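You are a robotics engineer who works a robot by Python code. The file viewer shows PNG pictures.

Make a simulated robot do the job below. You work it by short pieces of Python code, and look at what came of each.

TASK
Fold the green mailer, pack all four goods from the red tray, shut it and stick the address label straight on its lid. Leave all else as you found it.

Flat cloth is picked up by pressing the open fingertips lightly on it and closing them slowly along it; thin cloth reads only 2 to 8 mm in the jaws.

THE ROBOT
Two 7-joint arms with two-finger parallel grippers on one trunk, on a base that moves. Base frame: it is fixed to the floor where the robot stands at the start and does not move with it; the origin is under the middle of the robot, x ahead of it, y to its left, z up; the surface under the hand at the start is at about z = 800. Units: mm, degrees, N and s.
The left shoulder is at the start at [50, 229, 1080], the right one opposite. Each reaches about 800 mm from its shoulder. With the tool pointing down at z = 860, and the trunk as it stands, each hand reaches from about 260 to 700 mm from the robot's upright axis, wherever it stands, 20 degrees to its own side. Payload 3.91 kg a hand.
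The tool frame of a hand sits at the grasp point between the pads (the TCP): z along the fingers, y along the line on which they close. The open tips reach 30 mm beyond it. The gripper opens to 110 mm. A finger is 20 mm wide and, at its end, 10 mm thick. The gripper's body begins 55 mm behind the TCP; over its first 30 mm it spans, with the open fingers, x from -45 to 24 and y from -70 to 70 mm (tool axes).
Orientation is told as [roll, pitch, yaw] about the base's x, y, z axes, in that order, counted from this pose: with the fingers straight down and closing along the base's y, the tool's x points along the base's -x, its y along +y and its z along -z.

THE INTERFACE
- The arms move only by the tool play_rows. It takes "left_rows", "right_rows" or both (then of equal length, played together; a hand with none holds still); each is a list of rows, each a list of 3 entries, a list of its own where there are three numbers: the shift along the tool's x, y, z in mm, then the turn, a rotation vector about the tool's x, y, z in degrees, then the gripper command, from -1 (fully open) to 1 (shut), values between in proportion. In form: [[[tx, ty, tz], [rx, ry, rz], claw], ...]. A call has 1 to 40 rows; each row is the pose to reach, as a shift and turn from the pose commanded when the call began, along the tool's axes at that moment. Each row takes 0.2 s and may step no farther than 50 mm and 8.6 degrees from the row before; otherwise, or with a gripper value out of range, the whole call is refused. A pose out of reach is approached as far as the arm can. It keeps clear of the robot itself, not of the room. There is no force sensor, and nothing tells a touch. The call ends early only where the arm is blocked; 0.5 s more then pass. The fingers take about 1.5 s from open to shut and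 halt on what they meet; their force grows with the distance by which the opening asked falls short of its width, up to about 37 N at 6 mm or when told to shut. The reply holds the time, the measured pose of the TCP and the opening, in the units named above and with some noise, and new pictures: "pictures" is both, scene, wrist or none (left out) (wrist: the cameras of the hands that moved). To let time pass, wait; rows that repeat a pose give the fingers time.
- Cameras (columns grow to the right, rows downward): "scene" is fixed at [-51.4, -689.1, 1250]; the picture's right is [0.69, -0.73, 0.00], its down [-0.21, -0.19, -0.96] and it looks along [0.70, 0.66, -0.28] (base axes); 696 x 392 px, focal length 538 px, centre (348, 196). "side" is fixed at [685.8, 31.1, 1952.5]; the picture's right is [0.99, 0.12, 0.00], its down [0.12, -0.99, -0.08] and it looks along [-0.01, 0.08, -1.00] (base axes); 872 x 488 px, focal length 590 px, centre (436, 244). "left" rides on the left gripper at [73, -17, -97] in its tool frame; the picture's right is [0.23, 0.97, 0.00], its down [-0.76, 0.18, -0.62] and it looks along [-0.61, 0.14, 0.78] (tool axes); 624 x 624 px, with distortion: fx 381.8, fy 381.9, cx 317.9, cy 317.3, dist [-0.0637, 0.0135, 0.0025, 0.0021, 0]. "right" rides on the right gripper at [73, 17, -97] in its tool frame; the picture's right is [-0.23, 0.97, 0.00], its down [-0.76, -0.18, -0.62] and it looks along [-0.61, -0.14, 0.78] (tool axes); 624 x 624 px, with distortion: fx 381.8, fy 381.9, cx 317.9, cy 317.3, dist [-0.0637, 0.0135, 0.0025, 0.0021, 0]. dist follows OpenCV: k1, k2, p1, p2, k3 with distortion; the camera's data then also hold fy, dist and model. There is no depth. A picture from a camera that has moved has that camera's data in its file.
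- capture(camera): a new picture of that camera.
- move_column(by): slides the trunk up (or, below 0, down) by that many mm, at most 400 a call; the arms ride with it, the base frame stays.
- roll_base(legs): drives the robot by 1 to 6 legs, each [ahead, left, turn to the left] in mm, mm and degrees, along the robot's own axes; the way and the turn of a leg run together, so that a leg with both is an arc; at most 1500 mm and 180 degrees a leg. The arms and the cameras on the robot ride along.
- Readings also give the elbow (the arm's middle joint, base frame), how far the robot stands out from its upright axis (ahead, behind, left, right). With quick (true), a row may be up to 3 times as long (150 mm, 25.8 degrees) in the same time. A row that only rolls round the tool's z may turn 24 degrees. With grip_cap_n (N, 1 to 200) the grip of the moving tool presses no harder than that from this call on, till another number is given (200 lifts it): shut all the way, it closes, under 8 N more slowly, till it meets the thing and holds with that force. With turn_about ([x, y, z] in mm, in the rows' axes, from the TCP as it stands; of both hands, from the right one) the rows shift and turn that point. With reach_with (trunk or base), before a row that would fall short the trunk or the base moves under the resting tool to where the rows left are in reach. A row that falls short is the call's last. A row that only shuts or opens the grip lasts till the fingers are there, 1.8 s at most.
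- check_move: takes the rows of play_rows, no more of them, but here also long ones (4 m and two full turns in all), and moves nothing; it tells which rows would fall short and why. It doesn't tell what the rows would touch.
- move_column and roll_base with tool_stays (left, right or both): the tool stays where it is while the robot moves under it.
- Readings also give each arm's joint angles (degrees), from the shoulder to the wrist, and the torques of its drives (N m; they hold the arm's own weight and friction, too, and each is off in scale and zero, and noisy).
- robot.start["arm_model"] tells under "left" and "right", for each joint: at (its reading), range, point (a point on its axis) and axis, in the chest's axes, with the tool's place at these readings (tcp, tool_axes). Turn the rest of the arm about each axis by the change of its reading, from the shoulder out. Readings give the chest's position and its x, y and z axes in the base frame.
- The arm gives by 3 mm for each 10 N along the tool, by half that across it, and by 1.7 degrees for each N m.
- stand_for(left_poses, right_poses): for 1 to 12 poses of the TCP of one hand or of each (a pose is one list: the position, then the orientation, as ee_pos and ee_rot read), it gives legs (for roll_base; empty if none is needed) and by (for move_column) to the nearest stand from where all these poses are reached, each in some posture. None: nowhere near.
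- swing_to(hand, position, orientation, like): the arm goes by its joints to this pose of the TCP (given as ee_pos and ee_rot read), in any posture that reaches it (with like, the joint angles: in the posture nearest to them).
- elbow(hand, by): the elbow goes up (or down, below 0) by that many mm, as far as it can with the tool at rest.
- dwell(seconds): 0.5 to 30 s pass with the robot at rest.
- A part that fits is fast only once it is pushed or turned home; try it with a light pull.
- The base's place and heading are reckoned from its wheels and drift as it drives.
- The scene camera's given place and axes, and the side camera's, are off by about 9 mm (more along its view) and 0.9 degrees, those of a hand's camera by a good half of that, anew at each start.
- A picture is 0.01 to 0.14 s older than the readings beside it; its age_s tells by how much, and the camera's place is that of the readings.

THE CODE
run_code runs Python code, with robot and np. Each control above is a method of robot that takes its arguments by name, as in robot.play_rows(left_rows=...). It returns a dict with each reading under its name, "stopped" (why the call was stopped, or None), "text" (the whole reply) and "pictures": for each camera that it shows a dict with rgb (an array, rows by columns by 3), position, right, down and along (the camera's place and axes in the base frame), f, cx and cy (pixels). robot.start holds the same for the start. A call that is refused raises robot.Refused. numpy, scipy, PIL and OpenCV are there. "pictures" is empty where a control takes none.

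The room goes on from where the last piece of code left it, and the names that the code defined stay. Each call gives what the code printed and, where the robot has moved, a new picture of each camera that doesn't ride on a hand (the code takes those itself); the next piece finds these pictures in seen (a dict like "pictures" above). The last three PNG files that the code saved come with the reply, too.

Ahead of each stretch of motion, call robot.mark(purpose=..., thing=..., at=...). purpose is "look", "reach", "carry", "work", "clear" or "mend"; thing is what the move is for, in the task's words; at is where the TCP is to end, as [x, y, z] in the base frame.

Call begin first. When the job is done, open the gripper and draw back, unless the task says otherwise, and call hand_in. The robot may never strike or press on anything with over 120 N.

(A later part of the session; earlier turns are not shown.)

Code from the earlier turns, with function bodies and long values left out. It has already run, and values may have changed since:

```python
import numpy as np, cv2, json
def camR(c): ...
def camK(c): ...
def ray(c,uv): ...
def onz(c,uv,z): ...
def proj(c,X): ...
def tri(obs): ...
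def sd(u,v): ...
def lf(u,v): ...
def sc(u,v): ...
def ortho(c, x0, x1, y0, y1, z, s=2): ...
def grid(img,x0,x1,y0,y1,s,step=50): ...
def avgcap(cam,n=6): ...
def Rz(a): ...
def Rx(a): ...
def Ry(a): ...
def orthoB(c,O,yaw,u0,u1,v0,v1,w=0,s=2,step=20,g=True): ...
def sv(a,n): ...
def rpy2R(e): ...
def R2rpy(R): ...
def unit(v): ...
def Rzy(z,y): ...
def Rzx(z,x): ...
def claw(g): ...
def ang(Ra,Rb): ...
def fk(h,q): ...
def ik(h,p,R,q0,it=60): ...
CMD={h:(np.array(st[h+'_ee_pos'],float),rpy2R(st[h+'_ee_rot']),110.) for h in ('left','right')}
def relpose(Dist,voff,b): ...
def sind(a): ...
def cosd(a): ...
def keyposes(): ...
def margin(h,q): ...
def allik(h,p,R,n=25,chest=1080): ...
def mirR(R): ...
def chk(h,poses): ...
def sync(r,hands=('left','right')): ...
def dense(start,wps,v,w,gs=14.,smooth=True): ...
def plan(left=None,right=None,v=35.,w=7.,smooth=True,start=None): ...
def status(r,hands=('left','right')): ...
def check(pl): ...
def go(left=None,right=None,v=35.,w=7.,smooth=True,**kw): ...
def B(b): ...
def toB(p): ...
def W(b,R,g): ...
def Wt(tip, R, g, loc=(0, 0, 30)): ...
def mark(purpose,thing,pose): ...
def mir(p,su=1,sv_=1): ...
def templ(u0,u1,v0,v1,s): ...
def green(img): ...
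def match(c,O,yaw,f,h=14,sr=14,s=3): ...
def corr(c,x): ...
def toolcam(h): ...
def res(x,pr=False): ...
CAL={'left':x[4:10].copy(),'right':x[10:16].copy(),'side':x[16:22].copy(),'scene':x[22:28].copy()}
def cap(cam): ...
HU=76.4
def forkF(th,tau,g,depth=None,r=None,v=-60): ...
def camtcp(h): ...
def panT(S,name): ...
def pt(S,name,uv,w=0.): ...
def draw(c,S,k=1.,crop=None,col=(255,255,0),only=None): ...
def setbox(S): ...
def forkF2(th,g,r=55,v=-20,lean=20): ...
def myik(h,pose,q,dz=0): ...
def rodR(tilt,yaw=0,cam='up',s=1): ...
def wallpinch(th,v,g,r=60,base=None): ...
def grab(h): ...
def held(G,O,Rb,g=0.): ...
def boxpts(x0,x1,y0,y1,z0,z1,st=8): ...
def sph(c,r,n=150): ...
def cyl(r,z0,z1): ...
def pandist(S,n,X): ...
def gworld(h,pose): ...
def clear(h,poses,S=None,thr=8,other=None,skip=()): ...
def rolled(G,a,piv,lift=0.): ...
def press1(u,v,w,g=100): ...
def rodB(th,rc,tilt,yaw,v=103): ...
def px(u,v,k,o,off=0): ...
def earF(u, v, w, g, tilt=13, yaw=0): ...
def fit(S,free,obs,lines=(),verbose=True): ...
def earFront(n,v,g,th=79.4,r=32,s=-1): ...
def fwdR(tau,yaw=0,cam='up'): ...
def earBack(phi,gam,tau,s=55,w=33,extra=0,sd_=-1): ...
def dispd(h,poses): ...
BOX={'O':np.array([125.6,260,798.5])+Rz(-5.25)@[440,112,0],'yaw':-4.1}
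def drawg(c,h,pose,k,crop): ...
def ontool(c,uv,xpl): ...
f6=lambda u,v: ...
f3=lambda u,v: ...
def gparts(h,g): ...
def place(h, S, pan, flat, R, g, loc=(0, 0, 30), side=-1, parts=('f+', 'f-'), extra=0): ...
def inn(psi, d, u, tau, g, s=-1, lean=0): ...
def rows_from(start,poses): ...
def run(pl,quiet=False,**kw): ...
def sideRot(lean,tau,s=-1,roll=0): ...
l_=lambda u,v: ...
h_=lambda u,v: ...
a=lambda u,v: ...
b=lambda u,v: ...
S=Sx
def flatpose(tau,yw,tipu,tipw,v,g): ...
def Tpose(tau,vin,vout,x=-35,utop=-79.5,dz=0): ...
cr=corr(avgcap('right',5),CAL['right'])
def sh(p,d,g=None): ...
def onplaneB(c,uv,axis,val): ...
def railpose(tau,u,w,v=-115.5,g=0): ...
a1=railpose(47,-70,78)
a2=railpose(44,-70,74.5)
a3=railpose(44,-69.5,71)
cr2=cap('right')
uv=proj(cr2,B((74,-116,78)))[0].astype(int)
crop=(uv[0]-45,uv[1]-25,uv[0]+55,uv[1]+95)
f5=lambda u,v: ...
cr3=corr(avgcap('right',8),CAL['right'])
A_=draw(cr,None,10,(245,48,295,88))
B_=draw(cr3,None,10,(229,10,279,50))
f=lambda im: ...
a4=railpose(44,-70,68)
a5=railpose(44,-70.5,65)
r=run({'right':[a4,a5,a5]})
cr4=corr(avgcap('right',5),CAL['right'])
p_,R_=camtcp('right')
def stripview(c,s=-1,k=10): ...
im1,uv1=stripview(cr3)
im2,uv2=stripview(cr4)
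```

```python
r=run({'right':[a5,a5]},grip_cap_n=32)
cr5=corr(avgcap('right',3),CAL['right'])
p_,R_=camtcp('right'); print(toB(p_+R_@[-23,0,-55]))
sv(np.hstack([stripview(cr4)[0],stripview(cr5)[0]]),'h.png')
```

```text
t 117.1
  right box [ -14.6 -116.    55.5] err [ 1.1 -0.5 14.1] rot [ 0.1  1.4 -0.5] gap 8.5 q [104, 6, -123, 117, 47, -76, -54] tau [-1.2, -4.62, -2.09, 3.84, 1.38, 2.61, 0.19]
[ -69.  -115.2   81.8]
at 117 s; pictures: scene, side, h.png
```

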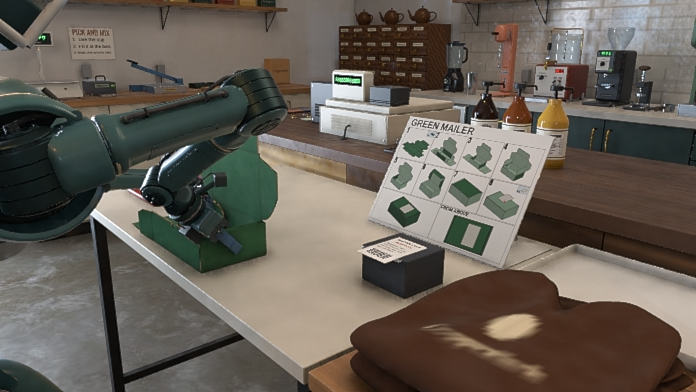

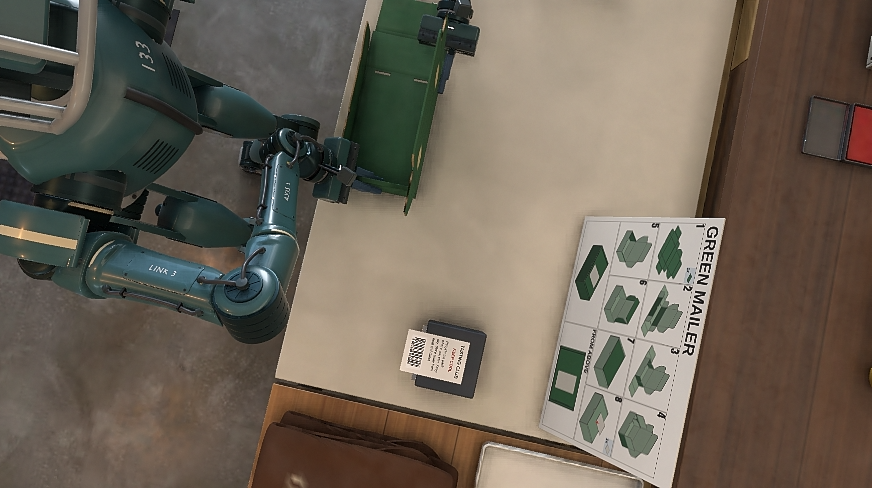

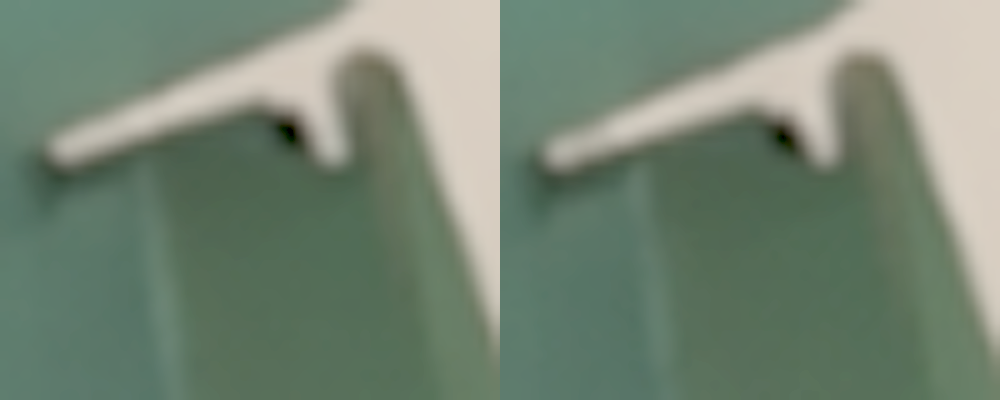

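```python
b1=railpose(44,-69.5,78,g=0); b2=railpose(44,-69.5,82,v=-114,g=19)
mark('work','green mailer',b2)
r=run({'right':[b1,b2,b2]},grip_cap_n=200); status(r,['left'])
cr6=corr(avgcap('right',4),CAL['right']); cc=corr(avgcap('scene',3),CAL['scene']); cs=cap('side')
sv(np.hstack([stripview(cr6)[0],f(draw(cr6,None,1,(130,0,480,400))),f(draw(cc,None,5,(185,200,285,280))),f(draw(cs,None,5,(340,150,430,230)))]),'h.png')
```

```text
t 118.0
  right box [ -15.4 -112.9   59.6] err [-0.6  1.1  1.2] rot [0.1 0.4 0.1] gap 19.7 q [105, 5, -124, 118, 46, -76, -53] tau [10.81, 1.56, 3.32, 0.76, -0.32, -0.86, 0.11]
  left box [ 78.2 113.6  52.7] err [1.2 2.  1.7] rot [ 0.2 -0.6  0.6] gap 6.8 q [45, 43, -47, 60, 138, -84, 82] tau [14.49, 4.1, 5.26, 2.87, 0.17, 0.17, -0.1]
at 118 s; pictures: scene, side, h.png
```

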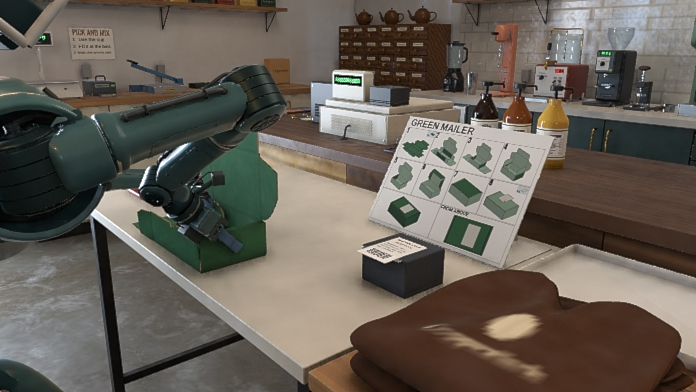

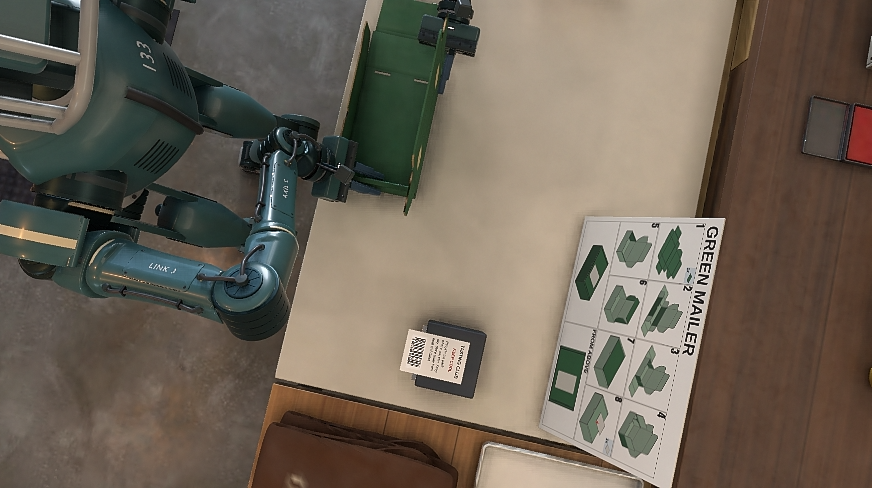

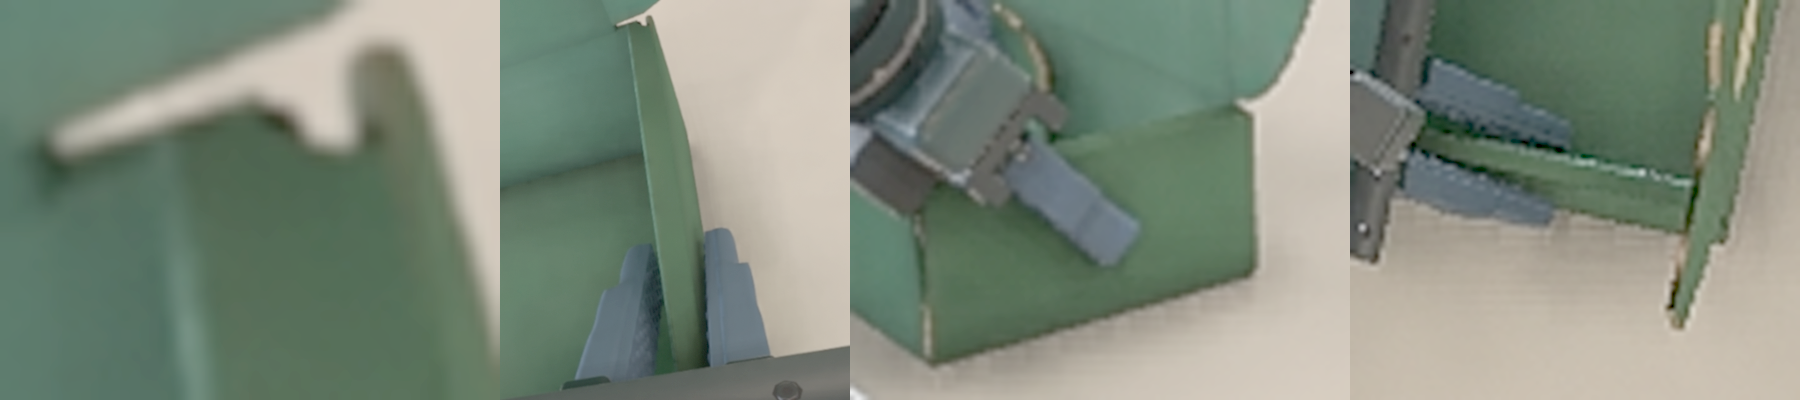

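```python
cs=corr(avgcap('side',4),CAL['side']); cl=corr(avgcap('left',3),CAL['left'])
S.update(sideR=89,stripR=61,inR=107,front=88,back=90.5)
sv(np.hstack([f(draw(cs,S,4,(325,10,455,220))),f(draw(cc,S,6,(125,150,295,290)))]),'h.png')
```

```text
at 118 s; pictures: h.png
```

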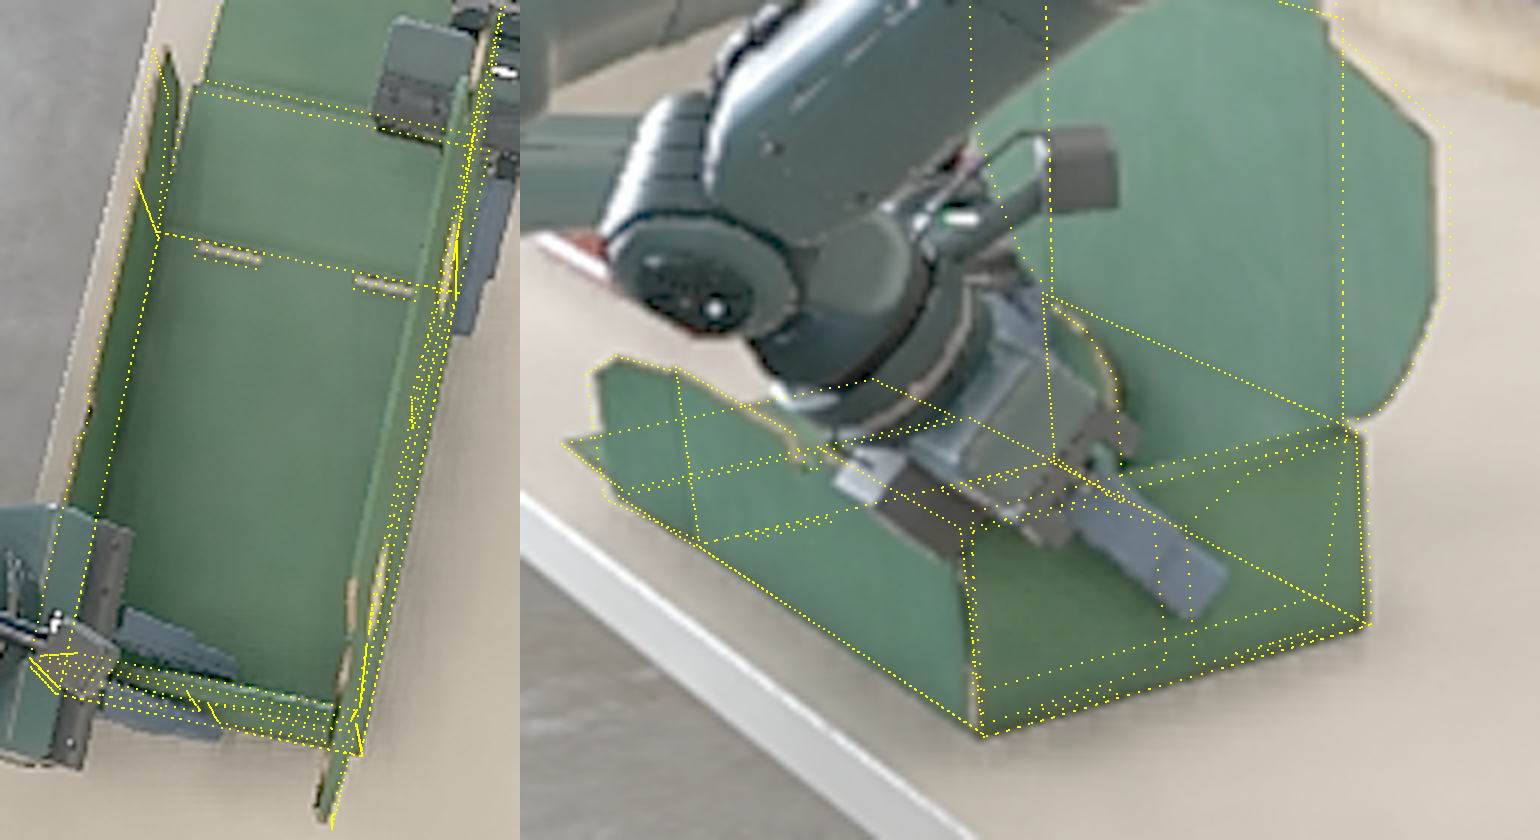

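```python
pL=CMD['left']; piv=B((HU,0,1.5)); Rt=Rz(BOX['yaw'])@Ry(4.0)@Rz(BOX['yaw']).T
l2=(piv+Rt@(pL[0]-piv)+Rz(BOX['yaw'])@[0.5,1.5,0.5],Rt@pL[1],0.)
c1_=railpose(44,-70,76,v=-113,g=19); c2_=railpose(44,-70,71,v=-113,g=19); c3_=railpose(44,-70,70,v=-115,g=13); c4_=railpose(44,-70,69,v=-116,g=0)
mark('work','green mailer',c4_)
r=run({'left':[l2,l2,l2],'right':[c1_,c2_,c2_]})
p_,R_=camtcp('right'); print(toB(p_+R_@[-23,0,-55])); ca=cap('right')
r=run({'right':[c3_,c4_,c4_,c4_]},grip_cap_n=25)
p_,R_=camtcp('right'); print(toB(p_+R_@[-23,0,-55]))
cr7=corr(avgcap('right',3),CAL['right'])
sv(np.hstack([stripview(cr5)[0],stripview(ca)[0],stripview(cr7)[0]]),'h.png')
```

```text
t 118.9
  left box [ 82.  113.   52.4] err [ 1.1 -0.   1. ] rot [ 0.3 -0.5  0.5] gap 6.8 q [46, 42, -48, 57, 138, -86, 86] tau [14.04, 5.27, 5.28, 2.57, 0.13, 0.1, -0.05]
  right box [ -16.  -111.9   55.4] err [-0.7  1.1  8. ] rot [0.4 1.4 0.1] gap 19.6 q [104, 5, -124, 118, 46, -75, -53] tau [5.14, -0.54, -0.13, 1.44, 0.77, 0.56, 0.08]
[ -71.  -113.5   80.3]
t 120.1
  right box [ -15.8 -114.1   54.9] err [-0.5  1.9  9.5] rot [ 0.7  1.4 -0.4] gap 13.3 q [104, 6, -124, 118, 46, -75, -53] tau [3.98, -0.86, -2.1, 1.92, 1.3, -0.01, -0.29]
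[ -71.7 -114.7   81.2]
Traceback (most recent call last):
  File "code75", line 11, in <module>
    sv(np.hstack([stripview(cr5)[0],stripview(ca)[0],stripview(cr7)[0]]),'h.png')
                                    ~~~~~~~~~^^^^
  File "code71", line 8, in stripview
    uv=proj(c,B((74,s*116,78)))[0].round().astype(int); return f(draw(c,None,k,(uv[0]-25,uv[1]-15,uv[0]+25,uv[1]+25))),uv
                                                                 ~~~~^^^^^^^^^^^^^^^^^^^^^^^^^^^^^^^^^^^^^^^^^^^^^^^^
cv2.error: OpenCV(4.12.0) /io/opencv/modules/imgproc/src/resize.cpp:4208: error: (-215:Assertion failed) !ssize.empty() in function 'resize'
at 120 s; pictures: scene, side
```

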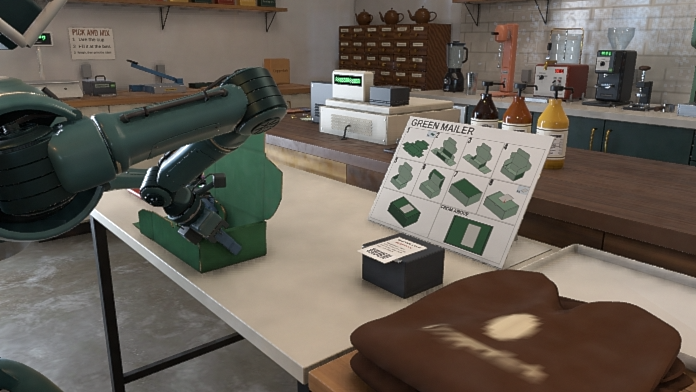

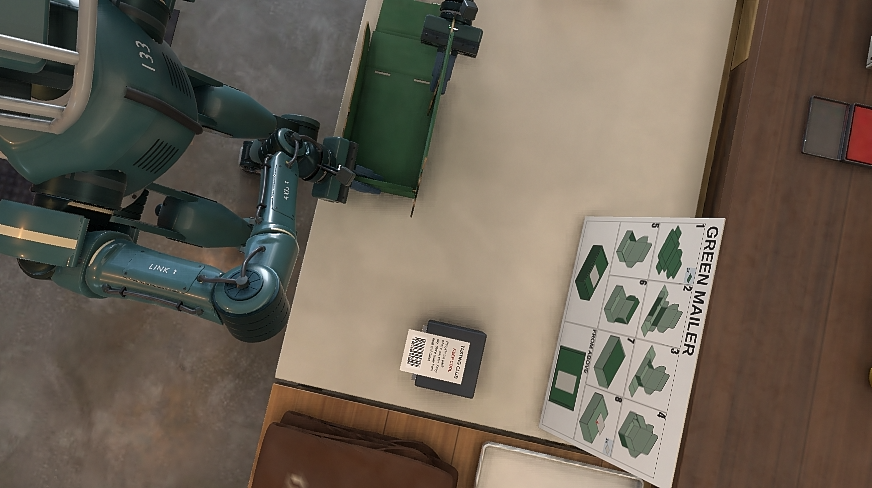

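```python
def stripview(c,s=-1,k=10):
    uv=proj(c,B((74,s*116,78)))[0].round().astype(int); uv=np.clip(uv,[25,15],[598,598]); return f(draw(c,None,k,(uv[0]-25,uv[1]-15,uv[0]+25,uv[1]+25))),uv
c5_=railpose(44,-69.5,71.5,v=-115.5,g=0)
r=run({'right':[c4_,c5_,c5_]},grip_cap_n=200)
p_,R_=camtcp('right'); print(toB(p_+R_@[-23,0,-55]))
cr8=corr(avgcap('right',3),CAL['right'])
sv(np.hstack([stripview(ca)[0],stripview(cr7)[0],stripview(cr8)[0]]),'h.png')
```

```text
t 120.9
  right box [ -16.1 -116.3   55.8] err [-1.4 -0.8  7.9] rot [ 0.   1.6 -0.7] gap 8.5 q [104, 6, -124, 118, 47, -76, -53] tau [6.37, -1.55, 0.49, 0.62, -0.19, 0.64, -0.13]
[ -70.7 -115.9   80.1]
at 121 s; pictures: scene, side, h.png
```

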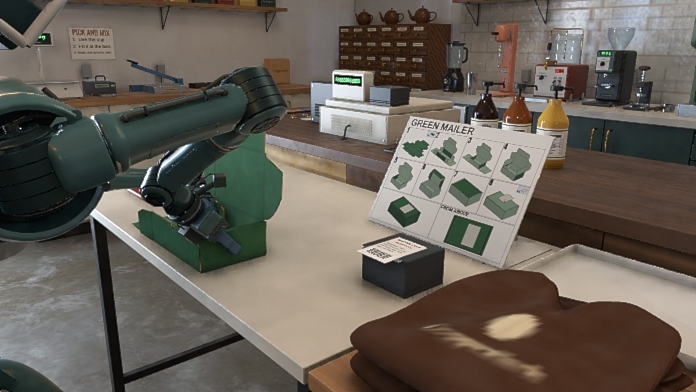

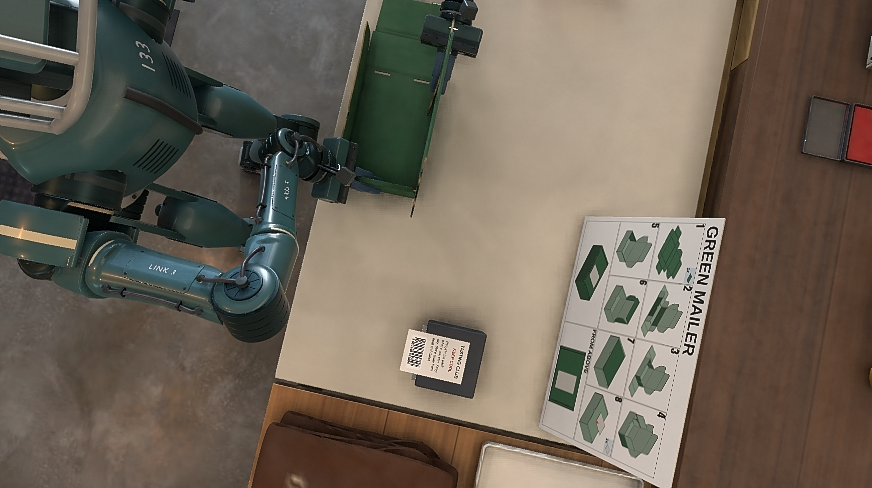

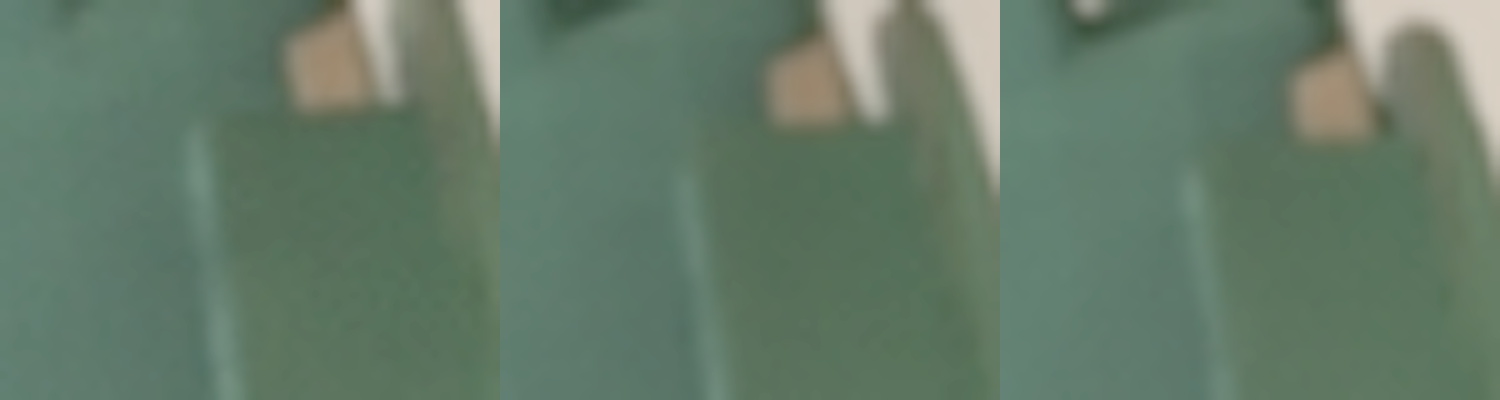

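```python
c6_=railpose(44,-69,68,v=-116,g=0); c7_=railpose(44,-69,65,v=-116,g=0)
r=run({'right':[c5_,c6_,c7_,c7_,c7_]},grip_cap_n=8)
p_,R_=camtcp('right'); print(toB(p_+R_@[-23,0,-55]))
cr9=corr(avgcap('right',3),CAL['right'])
sv(np.hstack([stripview(cr8)[0],stripview(cr9)[0]]),'h.png')
```

```text
t 122.0
  right box [ -16.  -114.3   53.7] err [-1.7  1.7 12.3] rot [ 0.   1.5 -0.6] gap 9.5 q [104, 5, -124, 118, 47, -76, -53] tau [1.39, -1.7, -2.25, 1.79, 0.94, 1.78, -0.06]
[ -71.2 -114.2   79.8]
at 122 s; pictures: scene, side, h.png
```

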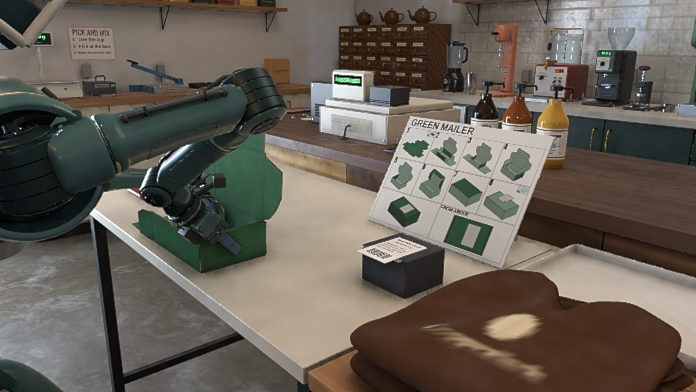

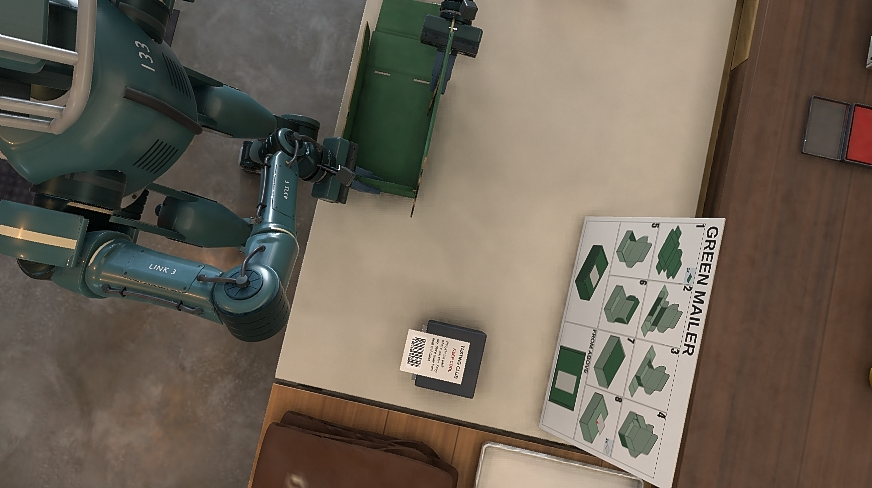

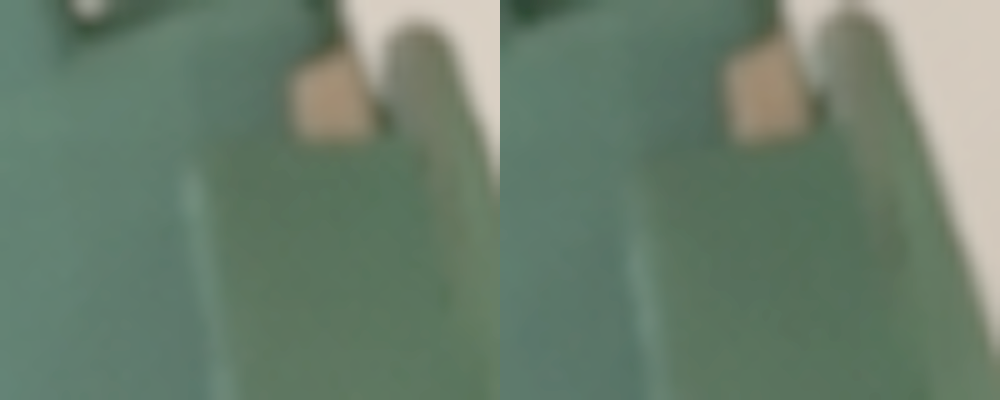

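```python
import inspect
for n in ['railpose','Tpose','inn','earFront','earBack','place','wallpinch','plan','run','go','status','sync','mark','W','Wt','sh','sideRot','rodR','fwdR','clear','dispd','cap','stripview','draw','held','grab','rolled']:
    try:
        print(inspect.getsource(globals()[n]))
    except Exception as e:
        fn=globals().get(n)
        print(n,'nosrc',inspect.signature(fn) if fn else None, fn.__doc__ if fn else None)
print(S); print(BOX)
for h in CMD: print(h, np.round(toB(CMD[h][0]),1), np.round(R2rpy(CMD[h][1]),1), CMD[h][2])
```

```text
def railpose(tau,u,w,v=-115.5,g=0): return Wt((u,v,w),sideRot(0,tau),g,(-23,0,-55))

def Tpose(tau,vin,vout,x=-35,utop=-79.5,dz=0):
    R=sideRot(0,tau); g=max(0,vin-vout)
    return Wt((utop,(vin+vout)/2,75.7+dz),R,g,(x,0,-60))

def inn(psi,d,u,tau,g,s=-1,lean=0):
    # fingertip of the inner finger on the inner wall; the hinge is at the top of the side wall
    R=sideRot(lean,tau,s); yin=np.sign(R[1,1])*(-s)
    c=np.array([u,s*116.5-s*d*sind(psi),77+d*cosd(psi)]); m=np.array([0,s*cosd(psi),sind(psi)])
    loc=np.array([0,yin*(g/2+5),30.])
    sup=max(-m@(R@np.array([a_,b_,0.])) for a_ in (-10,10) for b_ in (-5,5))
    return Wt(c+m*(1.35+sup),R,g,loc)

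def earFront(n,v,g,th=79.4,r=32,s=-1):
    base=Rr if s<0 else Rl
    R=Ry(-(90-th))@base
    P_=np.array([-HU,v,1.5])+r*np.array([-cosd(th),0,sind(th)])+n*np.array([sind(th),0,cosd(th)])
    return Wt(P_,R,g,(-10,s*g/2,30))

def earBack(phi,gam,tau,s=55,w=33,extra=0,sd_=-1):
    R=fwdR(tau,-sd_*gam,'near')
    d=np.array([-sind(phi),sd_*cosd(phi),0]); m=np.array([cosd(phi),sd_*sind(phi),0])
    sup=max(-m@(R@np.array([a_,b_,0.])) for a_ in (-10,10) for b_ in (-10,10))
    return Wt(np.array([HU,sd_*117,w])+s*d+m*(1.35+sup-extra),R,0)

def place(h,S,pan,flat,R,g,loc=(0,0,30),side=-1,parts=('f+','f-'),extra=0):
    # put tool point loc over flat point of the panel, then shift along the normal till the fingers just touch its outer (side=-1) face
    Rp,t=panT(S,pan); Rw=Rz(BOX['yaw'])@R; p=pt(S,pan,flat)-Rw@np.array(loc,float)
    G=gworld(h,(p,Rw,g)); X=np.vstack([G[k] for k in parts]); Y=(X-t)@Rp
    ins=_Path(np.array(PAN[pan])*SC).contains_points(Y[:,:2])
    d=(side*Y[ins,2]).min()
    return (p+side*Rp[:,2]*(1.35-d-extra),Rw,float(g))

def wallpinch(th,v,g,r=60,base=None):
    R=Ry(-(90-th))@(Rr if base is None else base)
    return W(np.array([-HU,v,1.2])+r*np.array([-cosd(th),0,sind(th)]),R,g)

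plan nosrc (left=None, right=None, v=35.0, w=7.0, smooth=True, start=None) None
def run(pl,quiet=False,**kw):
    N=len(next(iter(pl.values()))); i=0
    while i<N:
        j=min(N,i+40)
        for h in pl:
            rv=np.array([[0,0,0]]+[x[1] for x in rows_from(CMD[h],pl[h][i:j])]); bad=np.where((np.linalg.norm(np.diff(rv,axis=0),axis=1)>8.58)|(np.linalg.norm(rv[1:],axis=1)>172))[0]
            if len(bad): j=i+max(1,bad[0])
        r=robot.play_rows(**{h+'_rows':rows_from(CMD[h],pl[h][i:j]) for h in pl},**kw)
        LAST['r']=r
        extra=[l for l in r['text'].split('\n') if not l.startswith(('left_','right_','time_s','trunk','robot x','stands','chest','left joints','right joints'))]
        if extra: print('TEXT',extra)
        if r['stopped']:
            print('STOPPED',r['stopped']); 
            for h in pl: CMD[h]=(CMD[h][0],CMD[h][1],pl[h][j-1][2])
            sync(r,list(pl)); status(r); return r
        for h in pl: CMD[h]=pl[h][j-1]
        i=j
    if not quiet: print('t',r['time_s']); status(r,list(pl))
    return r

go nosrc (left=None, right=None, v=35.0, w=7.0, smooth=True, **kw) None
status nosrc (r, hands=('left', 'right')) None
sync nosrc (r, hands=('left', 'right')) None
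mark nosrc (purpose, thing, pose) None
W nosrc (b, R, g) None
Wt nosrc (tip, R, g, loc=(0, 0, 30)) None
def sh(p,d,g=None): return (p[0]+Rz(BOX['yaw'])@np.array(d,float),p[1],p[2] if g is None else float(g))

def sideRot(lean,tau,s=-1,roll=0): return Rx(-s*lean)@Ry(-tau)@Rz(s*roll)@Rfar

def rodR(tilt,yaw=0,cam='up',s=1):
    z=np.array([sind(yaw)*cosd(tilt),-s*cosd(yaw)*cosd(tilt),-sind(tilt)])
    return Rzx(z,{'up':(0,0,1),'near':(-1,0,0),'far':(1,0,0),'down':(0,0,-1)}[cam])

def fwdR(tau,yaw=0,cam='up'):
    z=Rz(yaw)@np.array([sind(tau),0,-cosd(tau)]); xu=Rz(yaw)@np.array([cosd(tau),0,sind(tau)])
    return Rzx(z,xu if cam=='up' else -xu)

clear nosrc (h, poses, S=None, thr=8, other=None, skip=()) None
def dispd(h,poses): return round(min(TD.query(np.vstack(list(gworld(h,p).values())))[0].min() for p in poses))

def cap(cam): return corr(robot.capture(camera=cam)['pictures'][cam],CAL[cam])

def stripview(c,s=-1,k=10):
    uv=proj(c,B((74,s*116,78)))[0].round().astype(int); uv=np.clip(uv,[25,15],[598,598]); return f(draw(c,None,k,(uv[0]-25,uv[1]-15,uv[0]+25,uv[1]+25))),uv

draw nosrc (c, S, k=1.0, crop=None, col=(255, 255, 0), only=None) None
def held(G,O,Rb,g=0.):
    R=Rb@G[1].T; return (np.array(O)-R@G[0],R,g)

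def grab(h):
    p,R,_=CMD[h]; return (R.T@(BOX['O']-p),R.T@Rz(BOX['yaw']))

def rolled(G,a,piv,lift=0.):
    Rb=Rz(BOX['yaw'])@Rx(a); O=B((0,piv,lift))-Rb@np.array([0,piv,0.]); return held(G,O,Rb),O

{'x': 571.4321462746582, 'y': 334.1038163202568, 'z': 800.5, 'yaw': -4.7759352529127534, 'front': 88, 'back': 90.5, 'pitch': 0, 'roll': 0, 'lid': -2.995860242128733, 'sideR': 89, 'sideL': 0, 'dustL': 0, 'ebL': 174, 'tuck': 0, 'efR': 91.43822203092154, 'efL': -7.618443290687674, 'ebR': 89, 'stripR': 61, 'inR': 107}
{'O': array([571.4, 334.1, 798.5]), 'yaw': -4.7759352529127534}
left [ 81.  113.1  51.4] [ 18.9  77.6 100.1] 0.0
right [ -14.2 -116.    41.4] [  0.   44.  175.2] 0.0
at 122 s; pictures: none, as the robot has not moved
```

```python
P1=railpose(44,-69.5,82,v=-114,g=0)
P2=railpose(44,-69.5,82,v=-114,g=24)
mark('work','mailer: check that the right inner wall is latched',P2)
r=go(right=[P1],grip_cap_n=8)
r=go(right=[P2],grip_cap_n=200)
print(r['text'])
cR=cap('right'); cL=cap('left'); cS=cap('side')
sv(f(draw(cR,None,1.5)),'r.png'); sv(f(draw(cL,None,1.5)),'l.png')
uv=proj(cS,B((0,-116,40)))[0].round().astype(int); print(uv)
sv(f(draw(cS,None,8,(uv[0]-60,max(0,uv[1]-60),uv[0]+60,uv[1]+40))),'s.png')
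```

```text
t 123.0
  right box [ -13.8 -114.9   58.1] err [ 0.9 -0.9 -0.3] rot [-0.2  0.7 -0.3] gap 9.8 q [104, 5, -124, 118, 46, -76, -53] tau [12.61, -0.88, 6.16, 0.15, -1.56, -0.36, 0.06]
t 123.7
  right box [ -15.2 -114.6   57.9] err [-0.5 -0.6 -0.5] rot [-0.2 -0.1  0.2] gap 24.4 q [104, 5, -124, 118, 45, -77, -53] tau [11.55, 0.99, 4.79, 0.49, -0.74, -0.51, 0.14]
time_s: 123.7
left_ee_pos: [661.4, 442.2, 850.8]
left_ee_rot: [17.0, 77.6, 98.8]
left_finger_gap: 6.8
left_joint angles: [46.5, 42.3, -47.7, 57.4, 137.7, -85.9, 85.6]
left_joint torques: [14.51, 4.36, 4.81, 2.66, 0.05, 0.07, -0.14]
left_elbow: [398.5, 664.0, 944.6]
right_ee_pos: [546.7, 221.2, 856.4]
right_ee_rot: [0.3, 44.1, 175.6]
right_finger_gap: 24.4
right_joint angles: [104.5, 5.1, -123.9, 118.2, 45.4, -76.6, -52.9]
right_joint torques: [11.55, 0.99, 4.79, 0.49, -0.74, -0.51, 0.14]
right_elbow: [455.0, -11.1, 1167.0]
right joints allow a turn about the tool's z of: [310.0, -120.0]
trunk travel left (down, up): [-322.0, 181.0]
robot x, y, heading: [125.6, 258.4, -5.2]
stands out: [580.0, 295.0, 498.0, 311.0]
chest position: [126.5, 261.8, 1100.5]
chest axes: [[0.9957, -0.0926, 0.0004], [0.0926, 0.9957, 0.0001], [-0.0004, 0.0, 1.0]]
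[375 185]
at 124 s; pictures: scene, side, r.png, l.png, s.png
```

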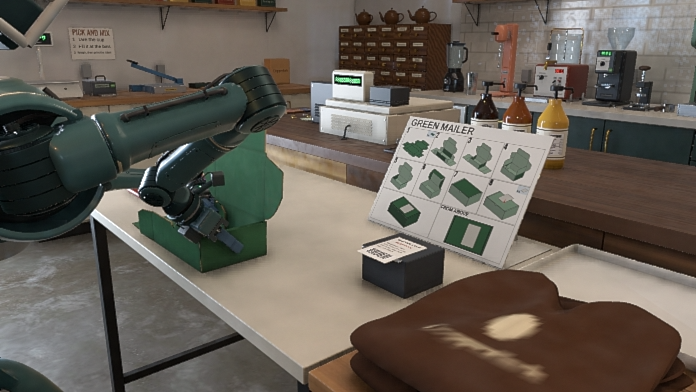

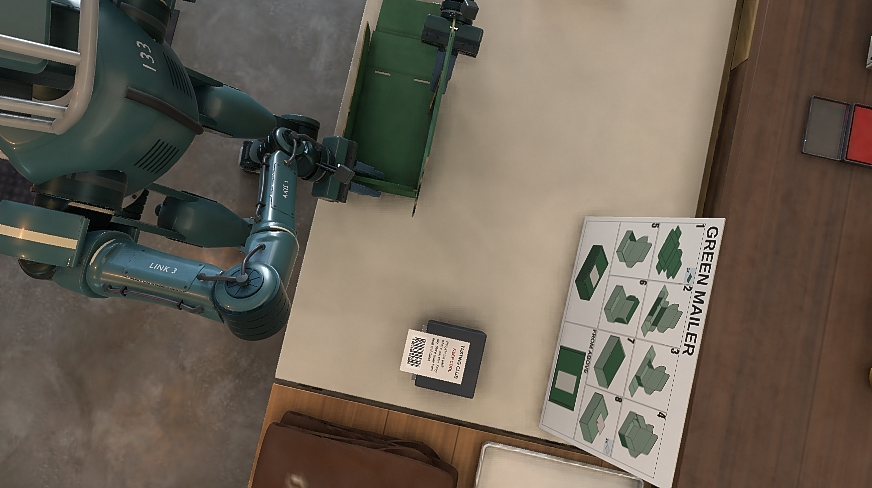

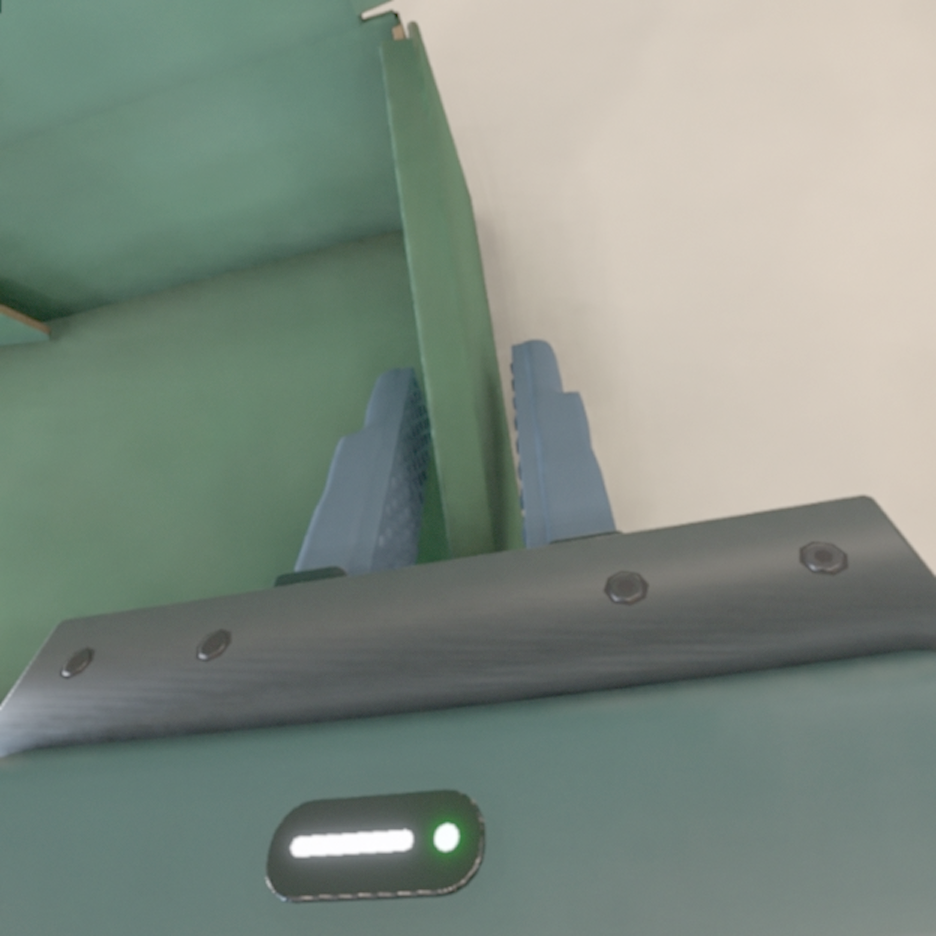

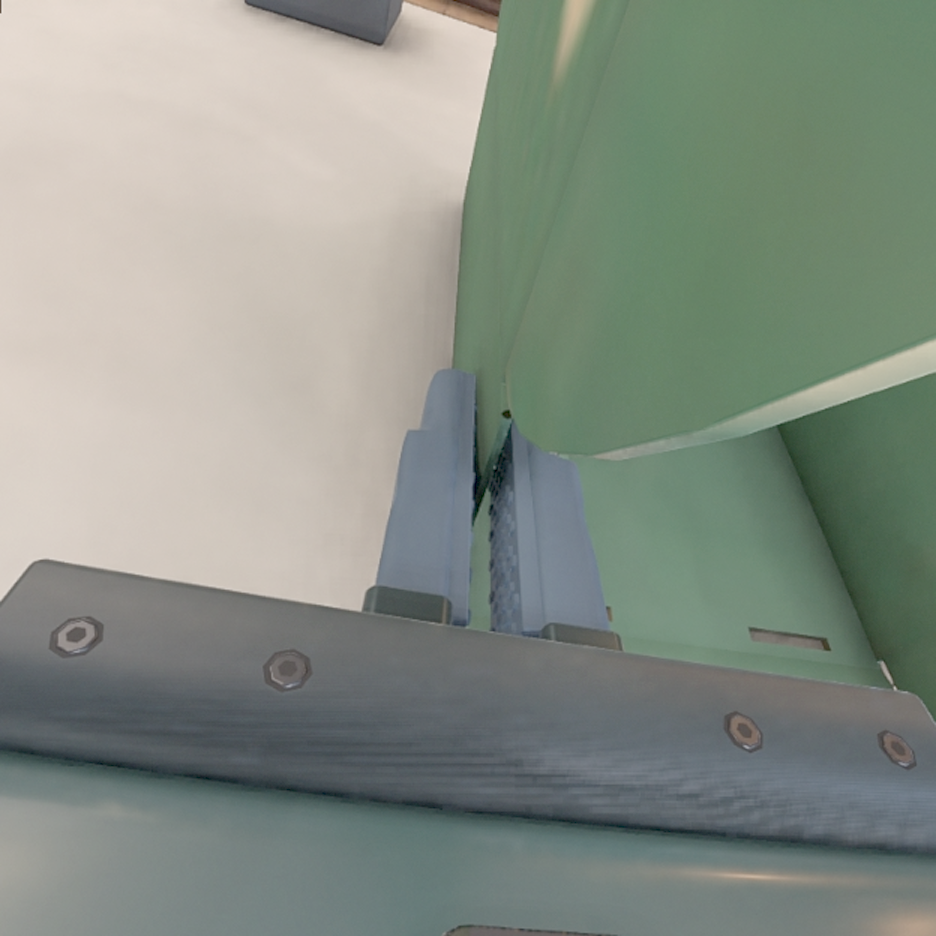

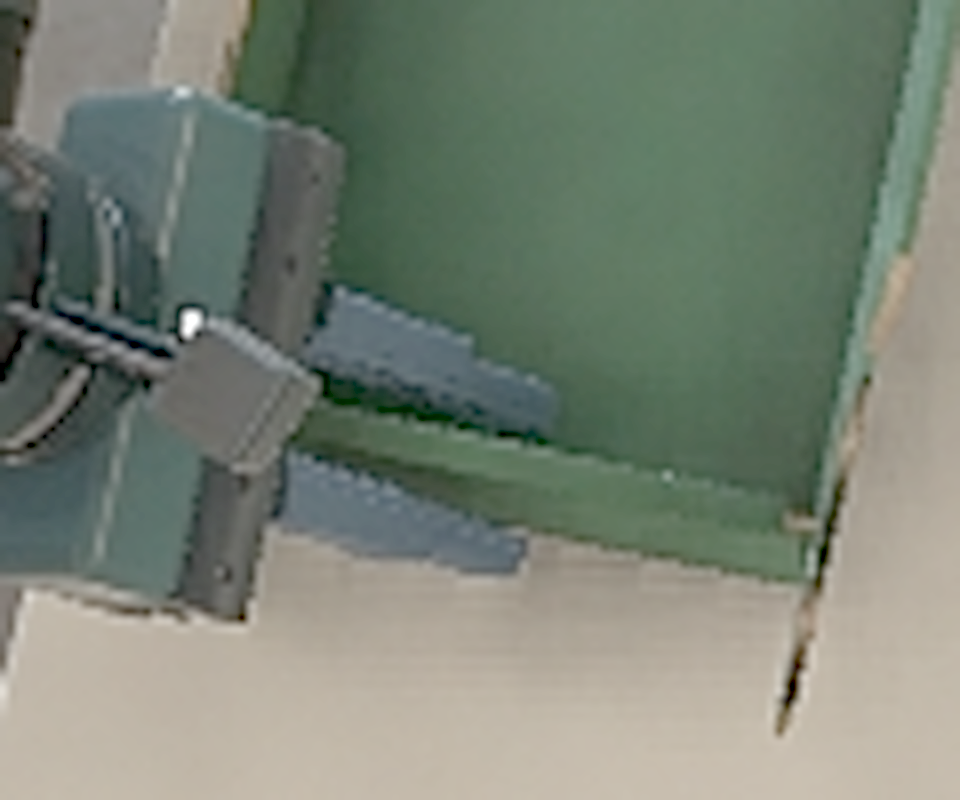

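```python
import linecache
ks=[k for k in linecache.cache if not k.startswith('/') or 'tmp' in k]
print(len(ks)); print(ks[-100:])
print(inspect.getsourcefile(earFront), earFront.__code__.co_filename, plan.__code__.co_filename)
```

```text
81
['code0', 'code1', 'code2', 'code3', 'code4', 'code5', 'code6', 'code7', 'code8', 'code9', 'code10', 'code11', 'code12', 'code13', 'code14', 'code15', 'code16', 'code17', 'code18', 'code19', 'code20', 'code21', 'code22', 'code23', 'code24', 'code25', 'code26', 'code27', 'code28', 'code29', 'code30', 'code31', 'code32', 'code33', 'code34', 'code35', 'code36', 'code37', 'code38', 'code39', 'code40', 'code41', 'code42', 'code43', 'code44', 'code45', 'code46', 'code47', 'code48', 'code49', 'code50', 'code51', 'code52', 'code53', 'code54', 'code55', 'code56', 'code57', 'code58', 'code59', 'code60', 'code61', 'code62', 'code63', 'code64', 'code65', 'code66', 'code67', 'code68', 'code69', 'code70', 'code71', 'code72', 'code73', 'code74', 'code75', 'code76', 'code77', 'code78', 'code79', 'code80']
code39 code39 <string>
at 124 s; pictures: none, as the robot has not moved
```

```python
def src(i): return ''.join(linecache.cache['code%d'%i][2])
import re
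mv=[i for i in range(81) if re.search(r'(^|[^a-zA-Z_])(go|run)\(|roll_base\(|swing_to\(',src(i))]
print(mv)
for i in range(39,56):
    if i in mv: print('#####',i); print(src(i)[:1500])
```

```text
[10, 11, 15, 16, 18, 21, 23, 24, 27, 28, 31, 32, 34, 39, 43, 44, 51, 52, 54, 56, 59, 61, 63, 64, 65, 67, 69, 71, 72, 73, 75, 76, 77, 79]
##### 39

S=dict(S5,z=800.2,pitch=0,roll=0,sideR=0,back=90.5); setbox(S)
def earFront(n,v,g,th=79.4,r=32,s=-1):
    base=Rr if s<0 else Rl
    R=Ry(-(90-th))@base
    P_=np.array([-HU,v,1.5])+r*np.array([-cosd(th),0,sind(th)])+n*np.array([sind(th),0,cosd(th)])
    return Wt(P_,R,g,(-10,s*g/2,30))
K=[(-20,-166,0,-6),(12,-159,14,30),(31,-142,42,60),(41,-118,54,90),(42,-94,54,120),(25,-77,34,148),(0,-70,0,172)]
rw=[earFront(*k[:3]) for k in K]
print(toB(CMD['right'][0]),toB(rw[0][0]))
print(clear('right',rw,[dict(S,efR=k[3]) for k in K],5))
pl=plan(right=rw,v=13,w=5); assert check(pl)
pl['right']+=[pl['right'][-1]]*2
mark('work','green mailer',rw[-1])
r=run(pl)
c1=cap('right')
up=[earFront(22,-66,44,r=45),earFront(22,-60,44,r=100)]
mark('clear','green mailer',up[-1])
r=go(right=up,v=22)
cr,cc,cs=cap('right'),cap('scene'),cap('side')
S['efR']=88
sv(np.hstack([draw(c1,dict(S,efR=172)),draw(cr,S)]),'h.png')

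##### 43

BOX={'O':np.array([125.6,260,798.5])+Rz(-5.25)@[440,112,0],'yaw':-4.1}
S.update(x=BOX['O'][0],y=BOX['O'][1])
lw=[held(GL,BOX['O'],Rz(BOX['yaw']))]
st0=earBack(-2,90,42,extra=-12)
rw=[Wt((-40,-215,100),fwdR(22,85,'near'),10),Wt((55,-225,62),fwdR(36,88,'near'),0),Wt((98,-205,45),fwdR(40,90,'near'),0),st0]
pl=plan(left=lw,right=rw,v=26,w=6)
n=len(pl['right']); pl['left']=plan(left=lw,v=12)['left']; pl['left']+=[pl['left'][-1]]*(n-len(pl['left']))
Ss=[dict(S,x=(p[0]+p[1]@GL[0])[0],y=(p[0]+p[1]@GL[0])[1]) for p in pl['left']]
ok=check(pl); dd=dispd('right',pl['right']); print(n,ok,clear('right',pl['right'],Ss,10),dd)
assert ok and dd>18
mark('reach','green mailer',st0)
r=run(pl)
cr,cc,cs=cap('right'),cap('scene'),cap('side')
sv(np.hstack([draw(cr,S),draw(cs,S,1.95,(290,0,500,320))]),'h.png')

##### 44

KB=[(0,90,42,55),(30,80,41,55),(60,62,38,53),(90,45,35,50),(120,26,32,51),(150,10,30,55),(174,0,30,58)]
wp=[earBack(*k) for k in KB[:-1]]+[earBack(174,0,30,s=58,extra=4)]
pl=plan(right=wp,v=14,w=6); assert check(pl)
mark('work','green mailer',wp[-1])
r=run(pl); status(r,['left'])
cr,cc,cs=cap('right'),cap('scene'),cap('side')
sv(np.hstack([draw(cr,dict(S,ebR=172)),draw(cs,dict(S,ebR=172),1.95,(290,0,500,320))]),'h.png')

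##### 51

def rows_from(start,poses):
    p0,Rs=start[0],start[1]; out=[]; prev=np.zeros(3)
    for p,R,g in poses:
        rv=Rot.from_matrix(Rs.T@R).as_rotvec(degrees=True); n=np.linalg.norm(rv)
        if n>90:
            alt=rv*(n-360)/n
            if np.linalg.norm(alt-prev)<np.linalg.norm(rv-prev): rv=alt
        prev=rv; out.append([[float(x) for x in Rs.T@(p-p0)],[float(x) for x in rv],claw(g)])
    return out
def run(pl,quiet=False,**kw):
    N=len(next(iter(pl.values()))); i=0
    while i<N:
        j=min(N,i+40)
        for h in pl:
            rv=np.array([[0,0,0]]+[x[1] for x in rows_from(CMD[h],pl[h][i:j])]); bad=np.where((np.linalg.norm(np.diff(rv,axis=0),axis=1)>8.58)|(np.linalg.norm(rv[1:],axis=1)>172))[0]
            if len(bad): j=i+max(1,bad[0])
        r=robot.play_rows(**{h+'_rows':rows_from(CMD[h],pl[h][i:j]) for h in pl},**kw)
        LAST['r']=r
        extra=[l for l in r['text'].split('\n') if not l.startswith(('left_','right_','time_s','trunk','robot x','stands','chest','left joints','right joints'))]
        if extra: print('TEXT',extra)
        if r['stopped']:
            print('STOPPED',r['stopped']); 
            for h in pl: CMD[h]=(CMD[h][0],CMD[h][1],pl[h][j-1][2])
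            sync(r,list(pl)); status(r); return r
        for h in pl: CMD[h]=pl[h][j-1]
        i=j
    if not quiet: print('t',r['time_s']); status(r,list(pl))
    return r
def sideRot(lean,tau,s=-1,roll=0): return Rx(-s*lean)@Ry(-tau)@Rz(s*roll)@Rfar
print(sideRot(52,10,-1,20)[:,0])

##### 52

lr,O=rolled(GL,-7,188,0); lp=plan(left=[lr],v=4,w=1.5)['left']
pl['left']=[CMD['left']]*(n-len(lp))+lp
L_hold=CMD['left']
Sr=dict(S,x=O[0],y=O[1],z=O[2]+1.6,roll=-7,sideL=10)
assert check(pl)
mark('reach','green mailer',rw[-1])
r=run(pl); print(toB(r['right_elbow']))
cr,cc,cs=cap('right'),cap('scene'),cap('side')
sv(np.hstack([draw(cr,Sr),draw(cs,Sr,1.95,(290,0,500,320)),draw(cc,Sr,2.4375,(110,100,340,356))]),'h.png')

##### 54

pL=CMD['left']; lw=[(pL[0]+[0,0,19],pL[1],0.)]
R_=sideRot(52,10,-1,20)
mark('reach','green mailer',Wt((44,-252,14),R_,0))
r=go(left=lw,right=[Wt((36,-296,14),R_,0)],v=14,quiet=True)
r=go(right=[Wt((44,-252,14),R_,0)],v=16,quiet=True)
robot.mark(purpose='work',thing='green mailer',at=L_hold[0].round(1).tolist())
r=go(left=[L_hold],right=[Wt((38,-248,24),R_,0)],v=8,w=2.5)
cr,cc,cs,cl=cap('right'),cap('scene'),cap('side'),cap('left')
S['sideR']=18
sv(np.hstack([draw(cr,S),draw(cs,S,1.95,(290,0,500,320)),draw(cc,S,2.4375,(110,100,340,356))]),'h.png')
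at 124 s; pictures: none, as the robot has not moved
```

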